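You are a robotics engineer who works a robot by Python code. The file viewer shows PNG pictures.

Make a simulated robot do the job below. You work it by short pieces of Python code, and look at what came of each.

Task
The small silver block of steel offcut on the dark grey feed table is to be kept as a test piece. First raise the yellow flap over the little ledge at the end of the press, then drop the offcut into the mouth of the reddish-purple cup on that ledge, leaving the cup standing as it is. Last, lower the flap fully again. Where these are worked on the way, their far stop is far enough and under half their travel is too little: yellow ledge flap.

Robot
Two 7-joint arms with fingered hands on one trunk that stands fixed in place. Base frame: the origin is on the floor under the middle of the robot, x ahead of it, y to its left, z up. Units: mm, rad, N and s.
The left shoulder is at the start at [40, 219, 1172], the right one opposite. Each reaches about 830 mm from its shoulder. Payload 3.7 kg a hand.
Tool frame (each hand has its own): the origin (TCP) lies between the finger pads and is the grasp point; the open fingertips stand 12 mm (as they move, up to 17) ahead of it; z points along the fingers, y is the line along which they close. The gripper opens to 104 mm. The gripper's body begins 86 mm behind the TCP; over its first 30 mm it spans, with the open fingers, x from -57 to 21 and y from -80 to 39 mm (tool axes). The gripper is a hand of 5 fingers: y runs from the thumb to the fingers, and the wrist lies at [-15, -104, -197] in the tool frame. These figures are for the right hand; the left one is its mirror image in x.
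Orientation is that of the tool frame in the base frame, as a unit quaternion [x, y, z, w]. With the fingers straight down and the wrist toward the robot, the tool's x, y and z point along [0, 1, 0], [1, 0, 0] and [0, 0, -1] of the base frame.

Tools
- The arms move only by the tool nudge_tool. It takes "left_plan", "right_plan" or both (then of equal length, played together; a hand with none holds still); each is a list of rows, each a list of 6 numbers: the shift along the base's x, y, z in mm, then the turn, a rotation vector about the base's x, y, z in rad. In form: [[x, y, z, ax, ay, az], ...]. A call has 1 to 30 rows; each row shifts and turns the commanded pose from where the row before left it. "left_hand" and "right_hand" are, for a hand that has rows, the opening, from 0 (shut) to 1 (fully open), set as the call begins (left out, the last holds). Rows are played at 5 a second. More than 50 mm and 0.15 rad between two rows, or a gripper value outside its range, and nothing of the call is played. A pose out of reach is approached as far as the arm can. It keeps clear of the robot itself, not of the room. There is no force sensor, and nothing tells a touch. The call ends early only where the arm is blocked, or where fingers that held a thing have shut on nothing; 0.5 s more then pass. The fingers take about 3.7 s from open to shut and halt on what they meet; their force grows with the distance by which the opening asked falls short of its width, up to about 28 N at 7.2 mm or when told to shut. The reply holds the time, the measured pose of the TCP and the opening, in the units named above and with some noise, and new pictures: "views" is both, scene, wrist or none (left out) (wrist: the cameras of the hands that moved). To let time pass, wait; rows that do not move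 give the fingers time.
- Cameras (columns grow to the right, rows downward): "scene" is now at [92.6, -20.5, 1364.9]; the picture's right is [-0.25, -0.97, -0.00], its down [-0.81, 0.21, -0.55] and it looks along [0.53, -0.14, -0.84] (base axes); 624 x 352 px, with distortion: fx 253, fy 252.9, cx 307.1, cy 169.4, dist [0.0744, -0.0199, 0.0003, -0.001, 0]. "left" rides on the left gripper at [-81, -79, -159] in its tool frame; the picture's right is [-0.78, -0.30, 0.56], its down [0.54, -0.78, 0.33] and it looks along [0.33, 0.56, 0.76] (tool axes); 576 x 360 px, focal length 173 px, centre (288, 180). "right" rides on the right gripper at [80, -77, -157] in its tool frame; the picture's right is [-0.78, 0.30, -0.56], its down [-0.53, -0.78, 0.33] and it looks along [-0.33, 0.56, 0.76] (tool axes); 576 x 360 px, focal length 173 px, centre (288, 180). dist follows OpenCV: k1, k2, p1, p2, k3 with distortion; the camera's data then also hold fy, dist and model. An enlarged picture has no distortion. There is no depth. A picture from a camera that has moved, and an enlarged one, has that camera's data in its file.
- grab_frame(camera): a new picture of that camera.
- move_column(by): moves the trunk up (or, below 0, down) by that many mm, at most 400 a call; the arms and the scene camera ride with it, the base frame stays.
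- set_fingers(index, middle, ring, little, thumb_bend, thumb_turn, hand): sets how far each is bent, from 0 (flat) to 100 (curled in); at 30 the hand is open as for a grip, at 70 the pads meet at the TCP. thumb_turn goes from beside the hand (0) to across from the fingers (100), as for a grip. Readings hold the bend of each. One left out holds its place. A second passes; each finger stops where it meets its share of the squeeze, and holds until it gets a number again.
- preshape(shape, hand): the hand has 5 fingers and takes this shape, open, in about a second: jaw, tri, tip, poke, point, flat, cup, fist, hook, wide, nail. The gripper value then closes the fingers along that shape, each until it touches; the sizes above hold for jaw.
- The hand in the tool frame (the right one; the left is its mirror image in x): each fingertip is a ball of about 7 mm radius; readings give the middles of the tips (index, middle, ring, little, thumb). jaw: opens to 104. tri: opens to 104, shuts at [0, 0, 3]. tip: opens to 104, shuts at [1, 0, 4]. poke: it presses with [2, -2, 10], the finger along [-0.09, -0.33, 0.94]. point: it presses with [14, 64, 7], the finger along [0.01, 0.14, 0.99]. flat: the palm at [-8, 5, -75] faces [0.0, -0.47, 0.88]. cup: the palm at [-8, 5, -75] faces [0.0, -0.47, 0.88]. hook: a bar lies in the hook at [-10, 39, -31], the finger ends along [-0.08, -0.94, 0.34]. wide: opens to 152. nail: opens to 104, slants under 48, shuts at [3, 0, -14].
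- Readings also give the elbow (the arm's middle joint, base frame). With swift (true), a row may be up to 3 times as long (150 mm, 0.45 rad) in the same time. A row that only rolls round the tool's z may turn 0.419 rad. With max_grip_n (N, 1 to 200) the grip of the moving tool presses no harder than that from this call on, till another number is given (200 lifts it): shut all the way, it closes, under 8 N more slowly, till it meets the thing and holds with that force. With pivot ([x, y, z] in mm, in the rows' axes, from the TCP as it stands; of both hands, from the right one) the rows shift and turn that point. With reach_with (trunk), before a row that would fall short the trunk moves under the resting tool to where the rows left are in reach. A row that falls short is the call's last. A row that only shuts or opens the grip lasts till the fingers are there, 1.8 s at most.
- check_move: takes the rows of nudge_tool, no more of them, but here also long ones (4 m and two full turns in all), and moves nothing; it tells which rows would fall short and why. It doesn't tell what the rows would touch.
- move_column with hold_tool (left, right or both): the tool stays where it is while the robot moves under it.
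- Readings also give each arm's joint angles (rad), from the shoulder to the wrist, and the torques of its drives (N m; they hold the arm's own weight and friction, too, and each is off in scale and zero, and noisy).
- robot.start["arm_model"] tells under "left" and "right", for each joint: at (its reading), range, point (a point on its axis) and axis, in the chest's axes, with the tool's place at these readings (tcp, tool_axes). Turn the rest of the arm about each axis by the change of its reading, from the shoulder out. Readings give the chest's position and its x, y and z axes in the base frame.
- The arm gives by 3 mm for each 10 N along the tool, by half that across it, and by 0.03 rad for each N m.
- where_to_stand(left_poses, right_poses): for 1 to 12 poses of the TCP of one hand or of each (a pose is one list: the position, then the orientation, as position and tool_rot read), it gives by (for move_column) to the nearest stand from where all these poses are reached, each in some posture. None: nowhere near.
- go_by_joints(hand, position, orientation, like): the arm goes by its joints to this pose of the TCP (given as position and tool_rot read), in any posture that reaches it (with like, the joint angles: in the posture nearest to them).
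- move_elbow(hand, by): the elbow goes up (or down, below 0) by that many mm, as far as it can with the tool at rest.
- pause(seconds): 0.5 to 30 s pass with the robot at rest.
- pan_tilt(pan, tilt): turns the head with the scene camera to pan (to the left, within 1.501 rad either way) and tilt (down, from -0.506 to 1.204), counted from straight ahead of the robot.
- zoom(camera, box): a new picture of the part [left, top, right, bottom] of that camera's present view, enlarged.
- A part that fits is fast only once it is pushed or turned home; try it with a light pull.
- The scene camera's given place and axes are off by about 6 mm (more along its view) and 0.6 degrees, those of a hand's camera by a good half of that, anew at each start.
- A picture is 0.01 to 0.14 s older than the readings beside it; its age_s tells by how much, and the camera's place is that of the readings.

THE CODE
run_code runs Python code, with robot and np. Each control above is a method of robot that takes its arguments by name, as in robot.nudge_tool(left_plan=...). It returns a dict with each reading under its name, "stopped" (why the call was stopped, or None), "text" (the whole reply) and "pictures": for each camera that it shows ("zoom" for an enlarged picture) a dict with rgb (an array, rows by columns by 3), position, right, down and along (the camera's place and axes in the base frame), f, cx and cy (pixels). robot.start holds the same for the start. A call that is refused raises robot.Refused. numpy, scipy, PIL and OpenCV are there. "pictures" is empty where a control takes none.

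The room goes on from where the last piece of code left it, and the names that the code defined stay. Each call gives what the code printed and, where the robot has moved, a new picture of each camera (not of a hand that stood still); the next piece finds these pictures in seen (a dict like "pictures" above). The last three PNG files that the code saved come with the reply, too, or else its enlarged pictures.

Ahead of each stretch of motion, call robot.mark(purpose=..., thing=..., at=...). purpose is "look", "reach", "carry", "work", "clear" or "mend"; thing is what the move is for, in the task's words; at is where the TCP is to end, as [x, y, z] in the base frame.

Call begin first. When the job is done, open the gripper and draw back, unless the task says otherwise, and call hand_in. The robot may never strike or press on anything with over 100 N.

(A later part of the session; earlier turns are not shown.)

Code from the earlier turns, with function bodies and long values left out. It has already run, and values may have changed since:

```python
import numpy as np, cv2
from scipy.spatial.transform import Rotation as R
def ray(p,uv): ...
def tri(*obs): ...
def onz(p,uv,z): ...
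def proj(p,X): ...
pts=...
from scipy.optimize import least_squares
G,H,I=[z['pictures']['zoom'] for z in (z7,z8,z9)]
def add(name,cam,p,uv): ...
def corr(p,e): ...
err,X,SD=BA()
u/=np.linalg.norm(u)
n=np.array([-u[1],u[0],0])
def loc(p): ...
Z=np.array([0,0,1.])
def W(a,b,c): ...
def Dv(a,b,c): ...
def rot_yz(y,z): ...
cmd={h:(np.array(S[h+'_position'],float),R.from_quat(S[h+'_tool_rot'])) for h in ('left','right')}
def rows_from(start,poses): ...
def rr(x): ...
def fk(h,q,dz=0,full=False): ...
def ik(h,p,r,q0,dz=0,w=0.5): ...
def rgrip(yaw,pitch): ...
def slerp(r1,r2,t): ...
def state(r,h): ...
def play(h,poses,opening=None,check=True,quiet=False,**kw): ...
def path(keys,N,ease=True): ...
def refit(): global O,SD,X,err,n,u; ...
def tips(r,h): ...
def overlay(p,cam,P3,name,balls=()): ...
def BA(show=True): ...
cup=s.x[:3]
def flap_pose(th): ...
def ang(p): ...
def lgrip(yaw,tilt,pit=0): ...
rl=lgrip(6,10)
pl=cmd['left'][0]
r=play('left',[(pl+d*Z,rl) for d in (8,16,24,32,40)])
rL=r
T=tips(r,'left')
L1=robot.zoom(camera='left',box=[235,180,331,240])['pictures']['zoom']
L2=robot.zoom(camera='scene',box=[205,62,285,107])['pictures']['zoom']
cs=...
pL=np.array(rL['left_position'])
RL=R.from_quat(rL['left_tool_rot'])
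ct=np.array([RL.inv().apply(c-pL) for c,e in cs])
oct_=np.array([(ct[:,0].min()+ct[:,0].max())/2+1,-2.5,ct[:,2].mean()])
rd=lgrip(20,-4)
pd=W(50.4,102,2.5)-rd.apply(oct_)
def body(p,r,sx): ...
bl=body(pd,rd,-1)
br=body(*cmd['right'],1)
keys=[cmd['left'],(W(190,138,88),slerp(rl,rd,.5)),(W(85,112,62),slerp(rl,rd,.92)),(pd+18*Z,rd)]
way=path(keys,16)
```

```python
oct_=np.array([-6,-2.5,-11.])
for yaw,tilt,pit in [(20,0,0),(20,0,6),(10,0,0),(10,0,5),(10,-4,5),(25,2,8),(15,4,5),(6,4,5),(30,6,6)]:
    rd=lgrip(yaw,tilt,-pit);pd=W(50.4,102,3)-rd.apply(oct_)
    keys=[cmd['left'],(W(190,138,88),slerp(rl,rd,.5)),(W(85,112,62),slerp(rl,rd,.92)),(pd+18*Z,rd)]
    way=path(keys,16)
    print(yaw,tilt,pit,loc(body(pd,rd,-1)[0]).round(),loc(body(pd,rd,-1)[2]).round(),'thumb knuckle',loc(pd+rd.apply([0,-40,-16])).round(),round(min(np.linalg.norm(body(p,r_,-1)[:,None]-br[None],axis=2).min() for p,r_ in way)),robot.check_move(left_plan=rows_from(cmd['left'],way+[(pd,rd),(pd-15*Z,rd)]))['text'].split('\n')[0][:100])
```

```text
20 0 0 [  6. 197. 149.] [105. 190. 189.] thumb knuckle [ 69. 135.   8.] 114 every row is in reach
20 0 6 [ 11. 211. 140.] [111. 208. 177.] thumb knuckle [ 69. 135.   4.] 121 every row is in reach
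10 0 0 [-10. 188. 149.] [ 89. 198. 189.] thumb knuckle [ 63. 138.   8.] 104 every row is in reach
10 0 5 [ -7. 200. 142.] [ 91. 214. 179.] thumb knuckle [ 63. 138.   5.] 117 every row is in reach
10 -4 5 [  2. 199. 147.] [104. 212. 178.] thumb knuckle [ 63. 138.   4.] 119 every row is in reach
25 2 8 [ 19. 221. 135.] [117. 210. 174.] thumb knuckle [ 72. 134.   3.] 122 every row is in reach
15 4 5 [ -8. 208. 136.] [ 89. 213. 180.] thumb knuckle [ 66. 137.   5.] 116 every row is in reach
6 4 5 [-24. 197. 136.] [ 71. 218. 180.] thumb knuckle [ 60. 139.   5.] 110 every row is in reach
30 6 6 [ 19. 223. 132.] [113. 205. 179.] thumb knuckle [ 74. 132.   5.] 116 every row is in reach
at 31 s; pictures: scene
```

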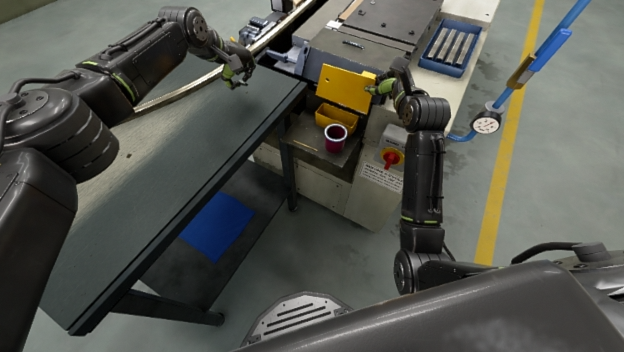

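```python
rd=lgrip(20,0,-2);pd=W(50.4,102,3)-rd.apply(oct_)
keys=[cmd['left'],(W(190,138,86),slerp(rl,rd,.5)),(W(85,112,60),slerp(rl,rd,.92)),(pd+8*Z,rd)]
robot.mark(purpose='carry',thing='steel offcut',at=[float(v) for v in pd])
r=play('left',path(keys,18));rL=r;state(r,'right')
T=tips(r,'left');print(loc(T[0]),loc(T[4]))
L1=robot.zoom(camera='left',box=[220,160,380,260])['pictures']['zoom']
L2=robot.zoom(camera='scene',box=[290,105,386,159])['pictures']['zoom']
L3=robot.zoom(camera='right',box=[195,270,339,360])['pictures']['zoom']
```

```text
left t 35.8 pos [ 548.7 -223.5  834.7] loc [55.89 97.28  1.45] err [0.56 0.62 1.36] rot err mrad [-1.79 -0.83  1.44] w 9.7 stop None
  q [1.288, -0.311, -1.599, 0.588, 1.574, -0.717, -0.321] tau [16.66, -4.05, 3.51, 1.52, -0.06, 0.52, -0.28] elbow [324.6, 103.6, 1090.7] chest [2.8, -2.1, 1171.4]
  bend [74.0, 100.0, 100.0, 100.0, 50.0, 100.0] tips [[-2.9, 11.4, -13.6], [9.7, -2.4, -56.9], [25.8, -5.0, -63.8], [37.7, -6.0, -68.8], [-3.5, -15.1, -14.5]]
right t 35.8 pos [ 580.5 -320.4  935.7] loc [  9.88   6.27 102.45] err [ 0.04 -0.22  1.09] rot err mrad [ 3.93 -5.35  3.51] w 9.3 stop None
  q [0.241, 0.072, 0.286, 1.948, 0.124, -1.012, 0.913] tau [8.8, 2.97, -1.17, 5.56, 0.0, 1.08, 0.07] elbow [132.4, -247.5, 868.3] chest [2.8, -2.1, 1171.4]
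  bend [65.0, 93.0, 95.0, 96.0, 66.0, 100.0] tips [[1.2, 12.4, 4.2], [-9.3, -4.1, -47.0], [-25.8, -6.1, -55.2], [-36.0, -8.4, -62.1], [-0.7, -13.2, 2.5]]
[49.45 88.03 15.46] [ 57.92 113.16  15.38]
at 36 s; pictures: scene, left, 154_zoom.png, 155_zoom.png, 156_zoom.png
```

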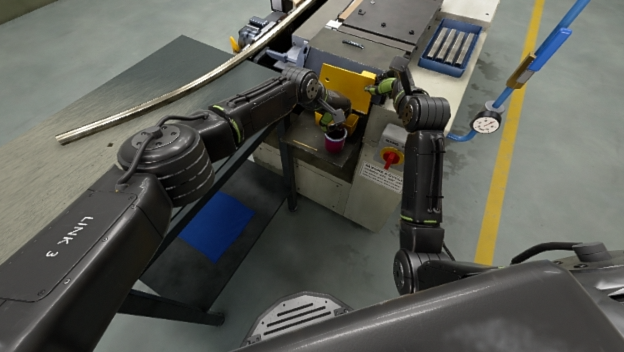

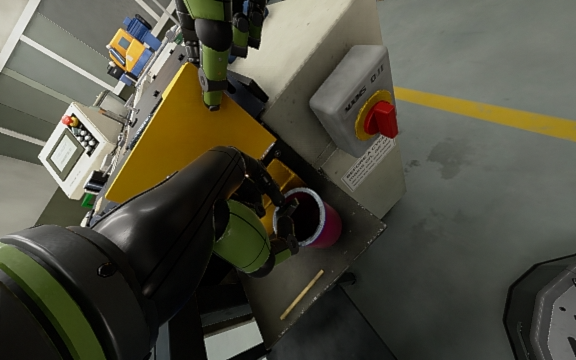

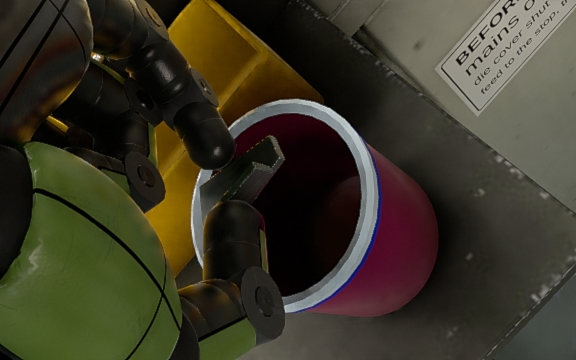

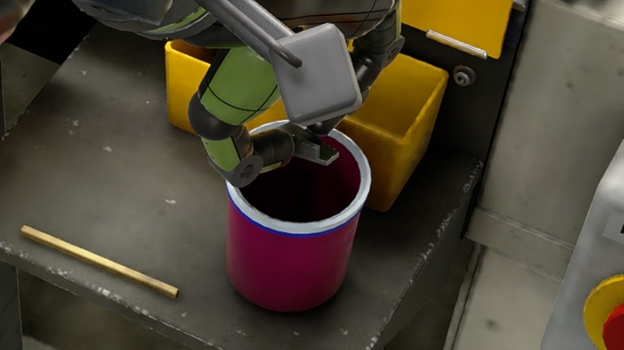

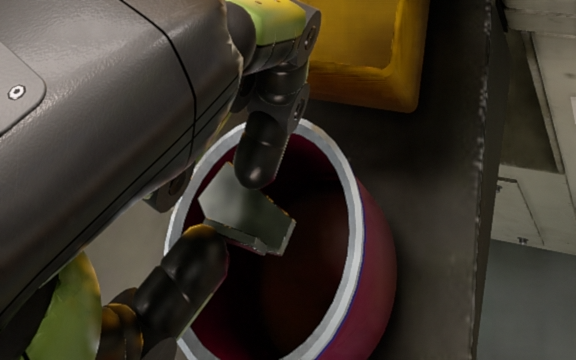

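```python
cl,cs_,cr=corr(L1,err['left']),corr(L2,err['scene']),corr(L3,err['right'])
for nm,o in {'far R':[(cl,(270,136)),(cs_,(338,153)),(cr,(293,220))],'near R':[(cl,(282,159)),(cs_,(326,162)),(cr,(279,252))],'far L':[(cl,(200,187)),(cr,(227,162))],'tip':[(cl,(203,224)),(cr,(198,199))],'thumb hub':[(cl,(265,301)),(cs_,(247,171))]}.items():
    a,b=tri(*o);print(nm,loc(a),b)
inner=[(cl,[(285,114),(320,120),(345,142),(360,180),(357,225),(335,268),(300,292),(245,130)]),(cs_,[(361,178),(350,203),(320,220),(290,222),(260,213),(243,195),(350,152)]),(cr,[(310,140),(338,175),(349,230),(340,280),(315,330)])]
s=least_squares(lambda x:[np.linalg.norm((onz(p,uv,x[2])-x[:3])[:2])-x[3] for p,l in inner for uv in l],[540,-220,825,27]);print(loc(s.x[:3]),s.x[3],s.fun)
```

```text
far R [ 33.32 102.05  14.75] [0.53 0.48 0.29]
near R [ 35.42 109.3   14.41] [0.49 0.21 0.38]
far L [59.99 91.44 10.87] [0.09 0.09]
tip [ 65.61 101.46  11.5 ] [0.11 0.11]
thumb hub [ 59.47 136.56  21.44] [0.09 0.09]
[ 49.22 105.25  -4.55] 27.38238177904353 [ 0.56  0.62  0.37  0.13 -0.13 -0.14 -0.64  0.53  0.25  0.03  0.18  0.5   0.99 -0.24 -0.41 -0.24 -0.46 -0.51 -0.84 -0.54]
at 36 s; pictures: none, as the robot has not moved
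```

```python
p1=cmd['left'][0]+2*n-7*Z
r=play('left',path([cmd['left'],(p1,rd)],2),quiet=True)
robot.mark(purpose='clear',thing='steel offcut',at=[float(v) for v in p1])
r=play('left',[cmd['left']],opening=.34,check=False)
L1=robot.zoom(camera='left',box=[220,160,380,260])['pictures']['zoom']
L2=robot.zoom(camera='scene',box=[290,105,386,159])['pictures']['zoom']
L3=robot.zoom(camera='right',box=[195,270,339,360])['pictures']['zoom']
```

```text
left t 38.2 pos [ 546.2 -221.2  828.5] loc [ 55.75 100.68  -4.75] err [-0.53  1.51  2.16] rot err mrad [-1.79 -0.83  1.44] w 35.7 stop None
  q [1.295, -0.3, -1.658, 0.604, 1.623, -0.686, -0.312] tau [17.18, -3.94, 3.33, 1.48, -0.05, 0.63, -0.26] elbow [321.8, 106.8, 1090.2] chest [2.5, -2.4, 1172.2]
  bend [67.0, 93.0, 96.0, 97.0, 47.0, 100.0] tips [[-2.5, 25.2, -14.6], [9.6, -4.0, -48.8], [25.6, -6.0, -56.6], [36.7, -7.8, -64.1], [-2.1, -26.4, -15.0]]
at 38 s; pictures: scene, left, 161_zoom.png, 162_zoom.png, 163_zoom.png
```

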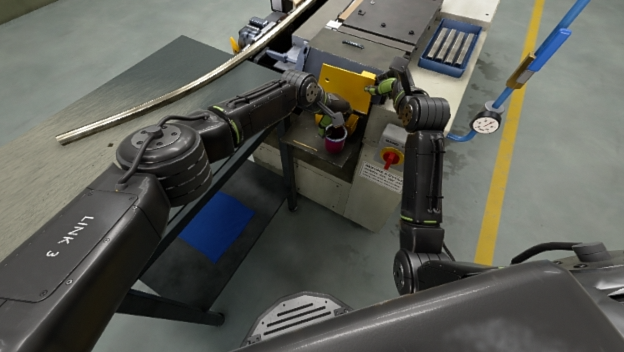

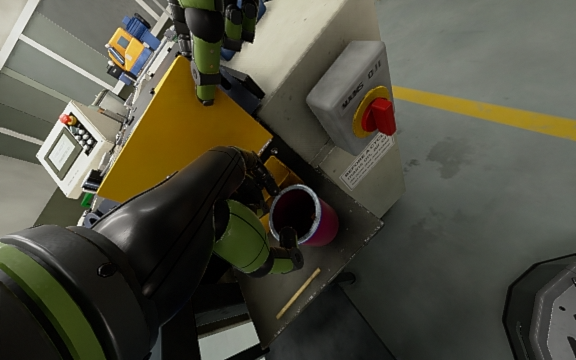

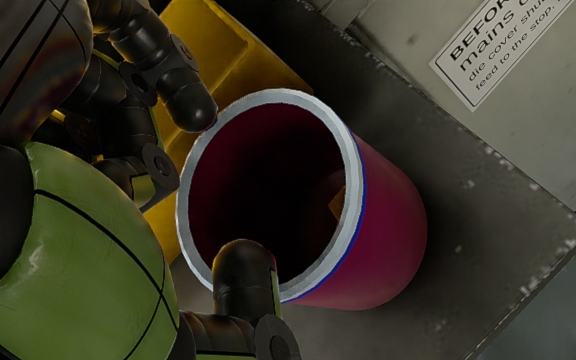

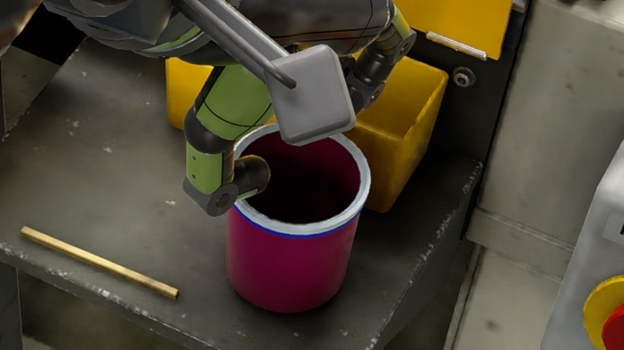

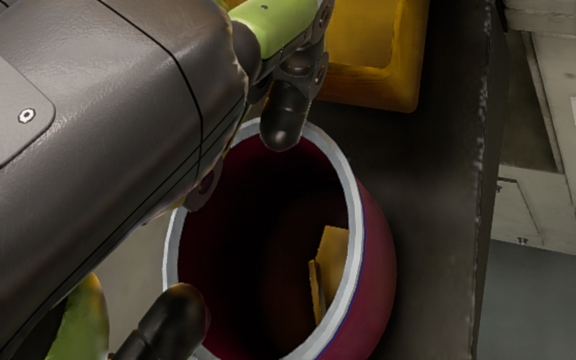

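```python
pe=W(170,290,200);re_=lgrip(0,0)
robot.mark(purpose='clear',thing='steel offcut',at=[float(v) for v in pe])
r=play('left',path([cmd['left'],(cmd['left'][0]+55*Z+10*n+3*u,rd),(pe,re_)],11),opening=1)
ths=(85,80,74,67,60,53,46,39,32,25,19,13,8,4,1,-1.2,-2.5)
down=[flap_pose(t) for t in ths]
robot.mark(purpose='work',thing='yellow ledge flap',at=[float(v) for v in down[-1][0]])
r=play('right',down)
T=tips(r,'right');print(loc(T[0]),loc(T[4]))
N1=robot.zoom(camera='right',box=[190,160,350,260])['pictures']['zoom']
N3=robot.zoom(camera='scene',box=[295,90,375,160])['pictures']['zoom']
ring=[cup+32*np.array([np.cos(t),np.sin(t),0]) for t in np.linspace(0,6.283,40)]
P3=[X[k] for k in pts]+ring
overlay(N1,'right',P3,'a.png');overlay(N3,'scene',P3,'b.png');overlay(G,'scene',P3,'c.png')
```

```text
left t 41.3 pos [ 490.1   -4.3 1035.9] loc [169.41 293.74 202.65] err [-3.06  2.23  2.65] rot err mrad [-4.46  0.32  2.56] w 90.5 stop None
  q [1.756, 0.51, -1.6, 1.789, 1.401, -1.031, 0.588] tau [15.76, -1.65, 6.35, -0.34, -0.53, 0.47, -0.29] elbow [321.6, 356.7, 1224.2] chest [2.4, -0.7, 1171.2]
  bend [32.0, 93.0, 95.0, 96.0, 34.0, 97.0] tips [[-1.2, 57.9, 2.1], [9.2, -4.3, -47.4], [24.5, -7.0, -56.5], [36.3, -8.5, -62.3], [-1.3, -59.7, 1.1]]
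right t 45.3 pos [ 508.  -256.6  829.5] loc [  3.7  102.65  -3.75] err [-1.33 -1.63  2.2 ] rot err mrad [ 1.13 -1.3  -2.33] w 9.8 stop None
  q [-0.129, 0.222, 0.066, 1.459, -0.251, 0.7, 0.476] tau [4.77, 3.77, 0.22, 5.34, 0.34, 0.85, 0.16] elbow [20.9, -290.0, 862.1] chest [2.0, -1.3, 1170.8]
  bend [65.0, 93.0, 95.0, 96.0, 66.0, 100.0] tips [[1.3, 12.7, 4.1], [-9.3, -4.1, -47.0], [-25.8, -6.1, -55.2], [-36.0, -8.4, -62.1], [-0.1, -13.6, 3.5]]
[ 10.65 100.32   7.49] [  3.4  102.12 -17.78]
at 46 s; pictures: scene, right, left, a.png, b.png, c.png
```

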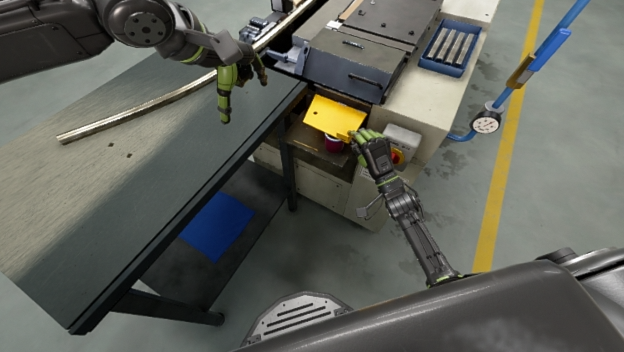

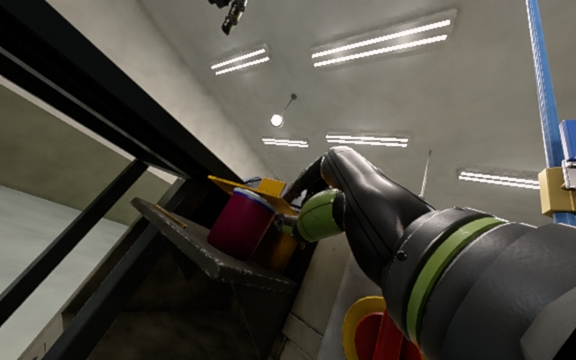

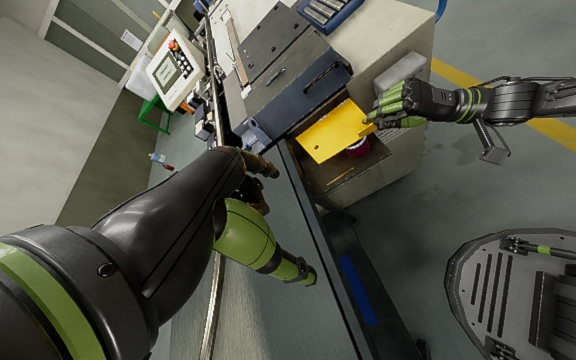

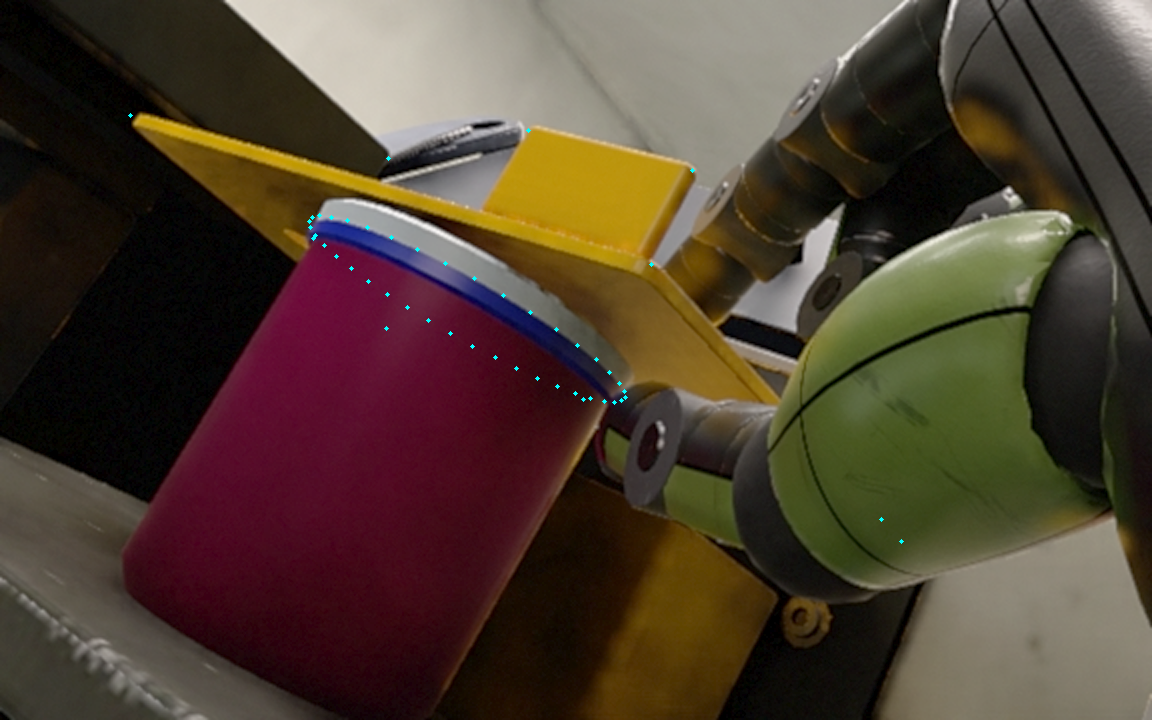

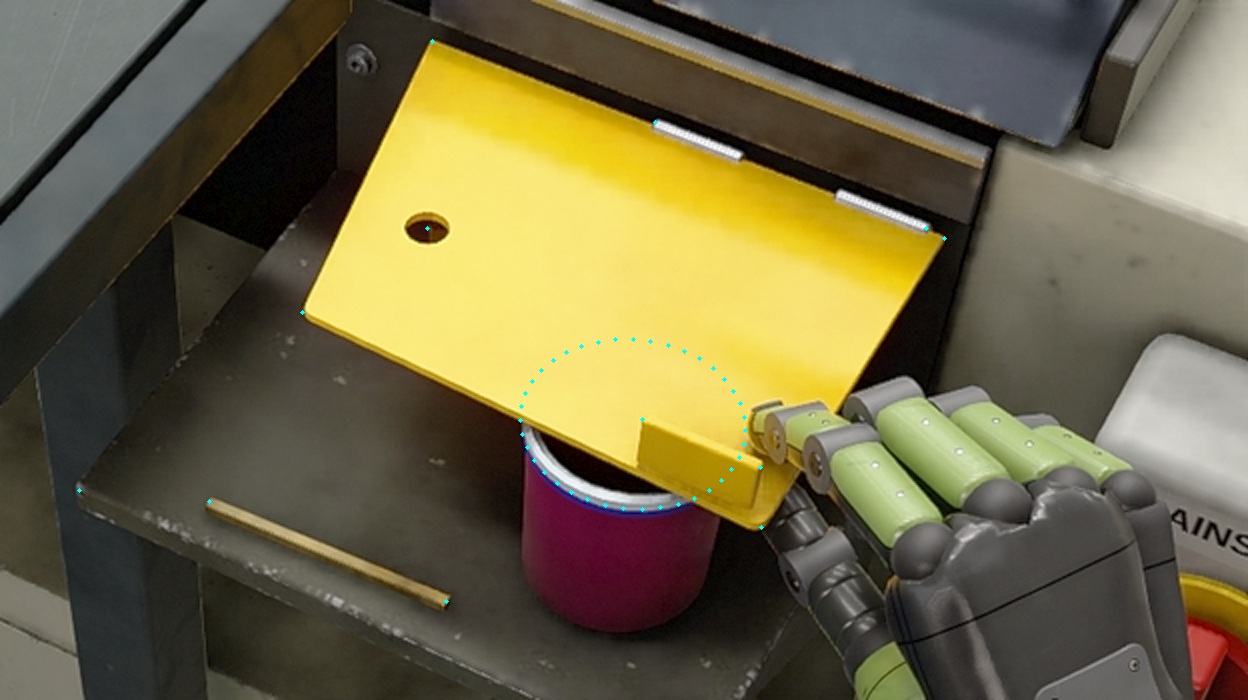

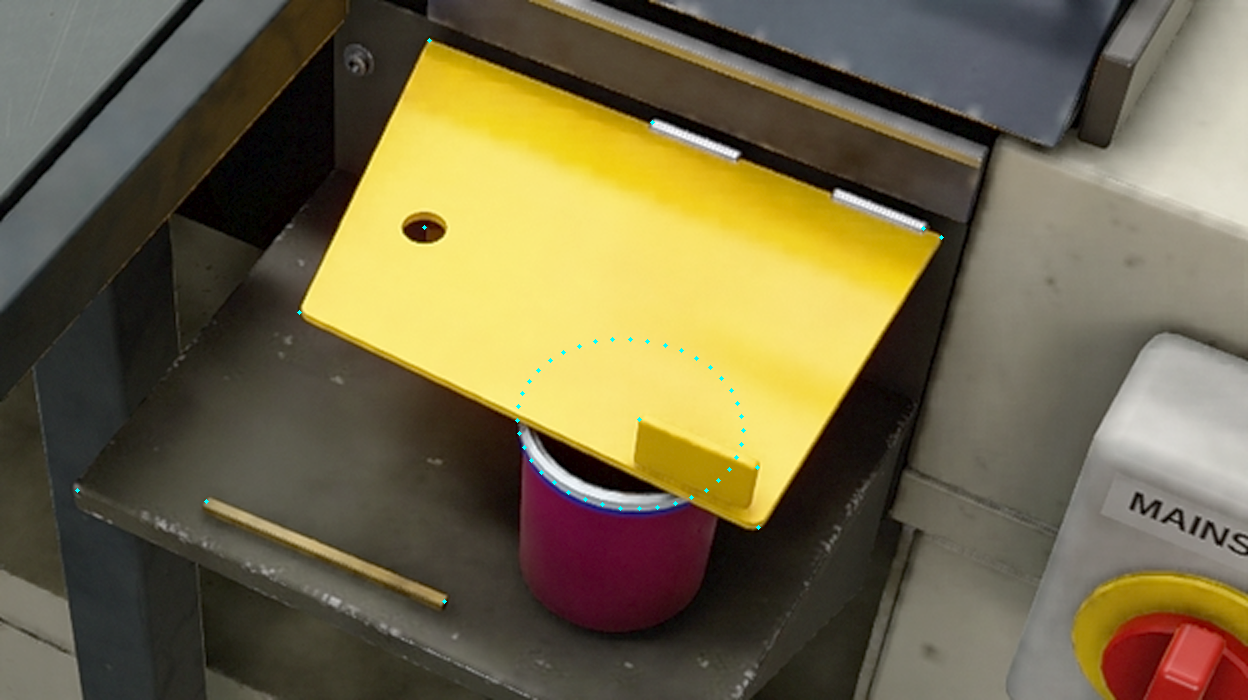

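```python
pc,rc=cmd['right'];back=Dv(-np.cos(np.radians(32)),np.sin(np.radians(32)),0)
pe=W(-105,185,25)
robot.mark(purpose='clear',thing='yellow ledge flap',at=[float(v) for v in pe])
r=play('right',path([cmd['right'],(pc+45*back+3*Z,rc),(pe,rc)],9),opening=1)
N3=robot.zoom(camera='scene',box=[280,75,420,190])['pictures']['zoom']
overlay(N3,'scene',P3,'a.png')
```

```text
right t 48.0 pos [ 370.9 -275.7  862.3] loc [-106.77  186.06   29.05] err [-2.   -0.5   4.05] rot err mrad [ 2.07 -2.09 -3.3 ] w 96.6 stop None
  q [-0.579, 0.232, 0.208, 1.847, -0.202, 0.749, 0.51] tau [-1.47, 3.68, 0.67, 5.81, 0.39, 0.77, 0.14] elbow [-111.8, -294.9, 905.0] chest [0.5, -1.4, 1171.7]
  bend [31.0, 93.0, 95.0, 96.0, 33.0, 97.0] tips [[0.3, 58.8, 2.0], [-9.3, -4.1, -47.0], [-25.8, -6.1, -55.2], [-36.0, -8.4, -62.1], [0.6, -59.3, 1.9]]
at 48 s; pictures: scene, right, a.png
```

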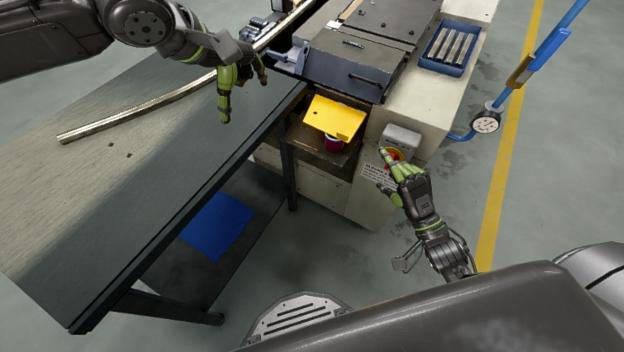

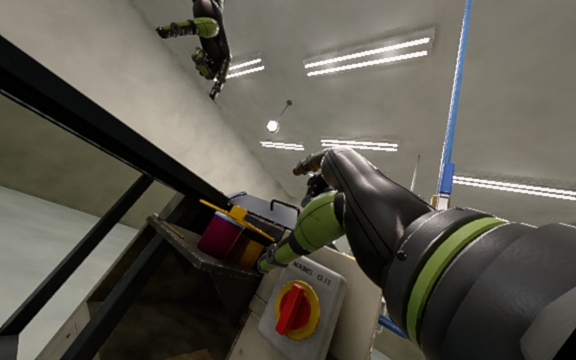

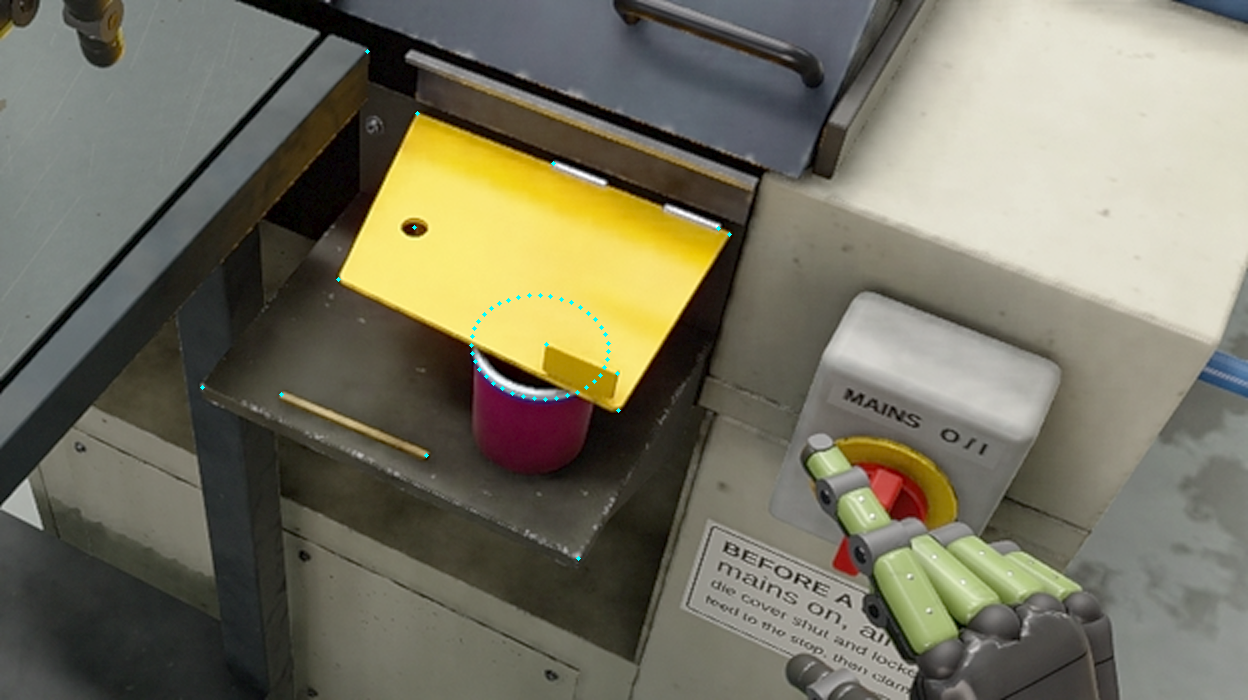

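Request:
hand_in()

```text
Handed in.
```

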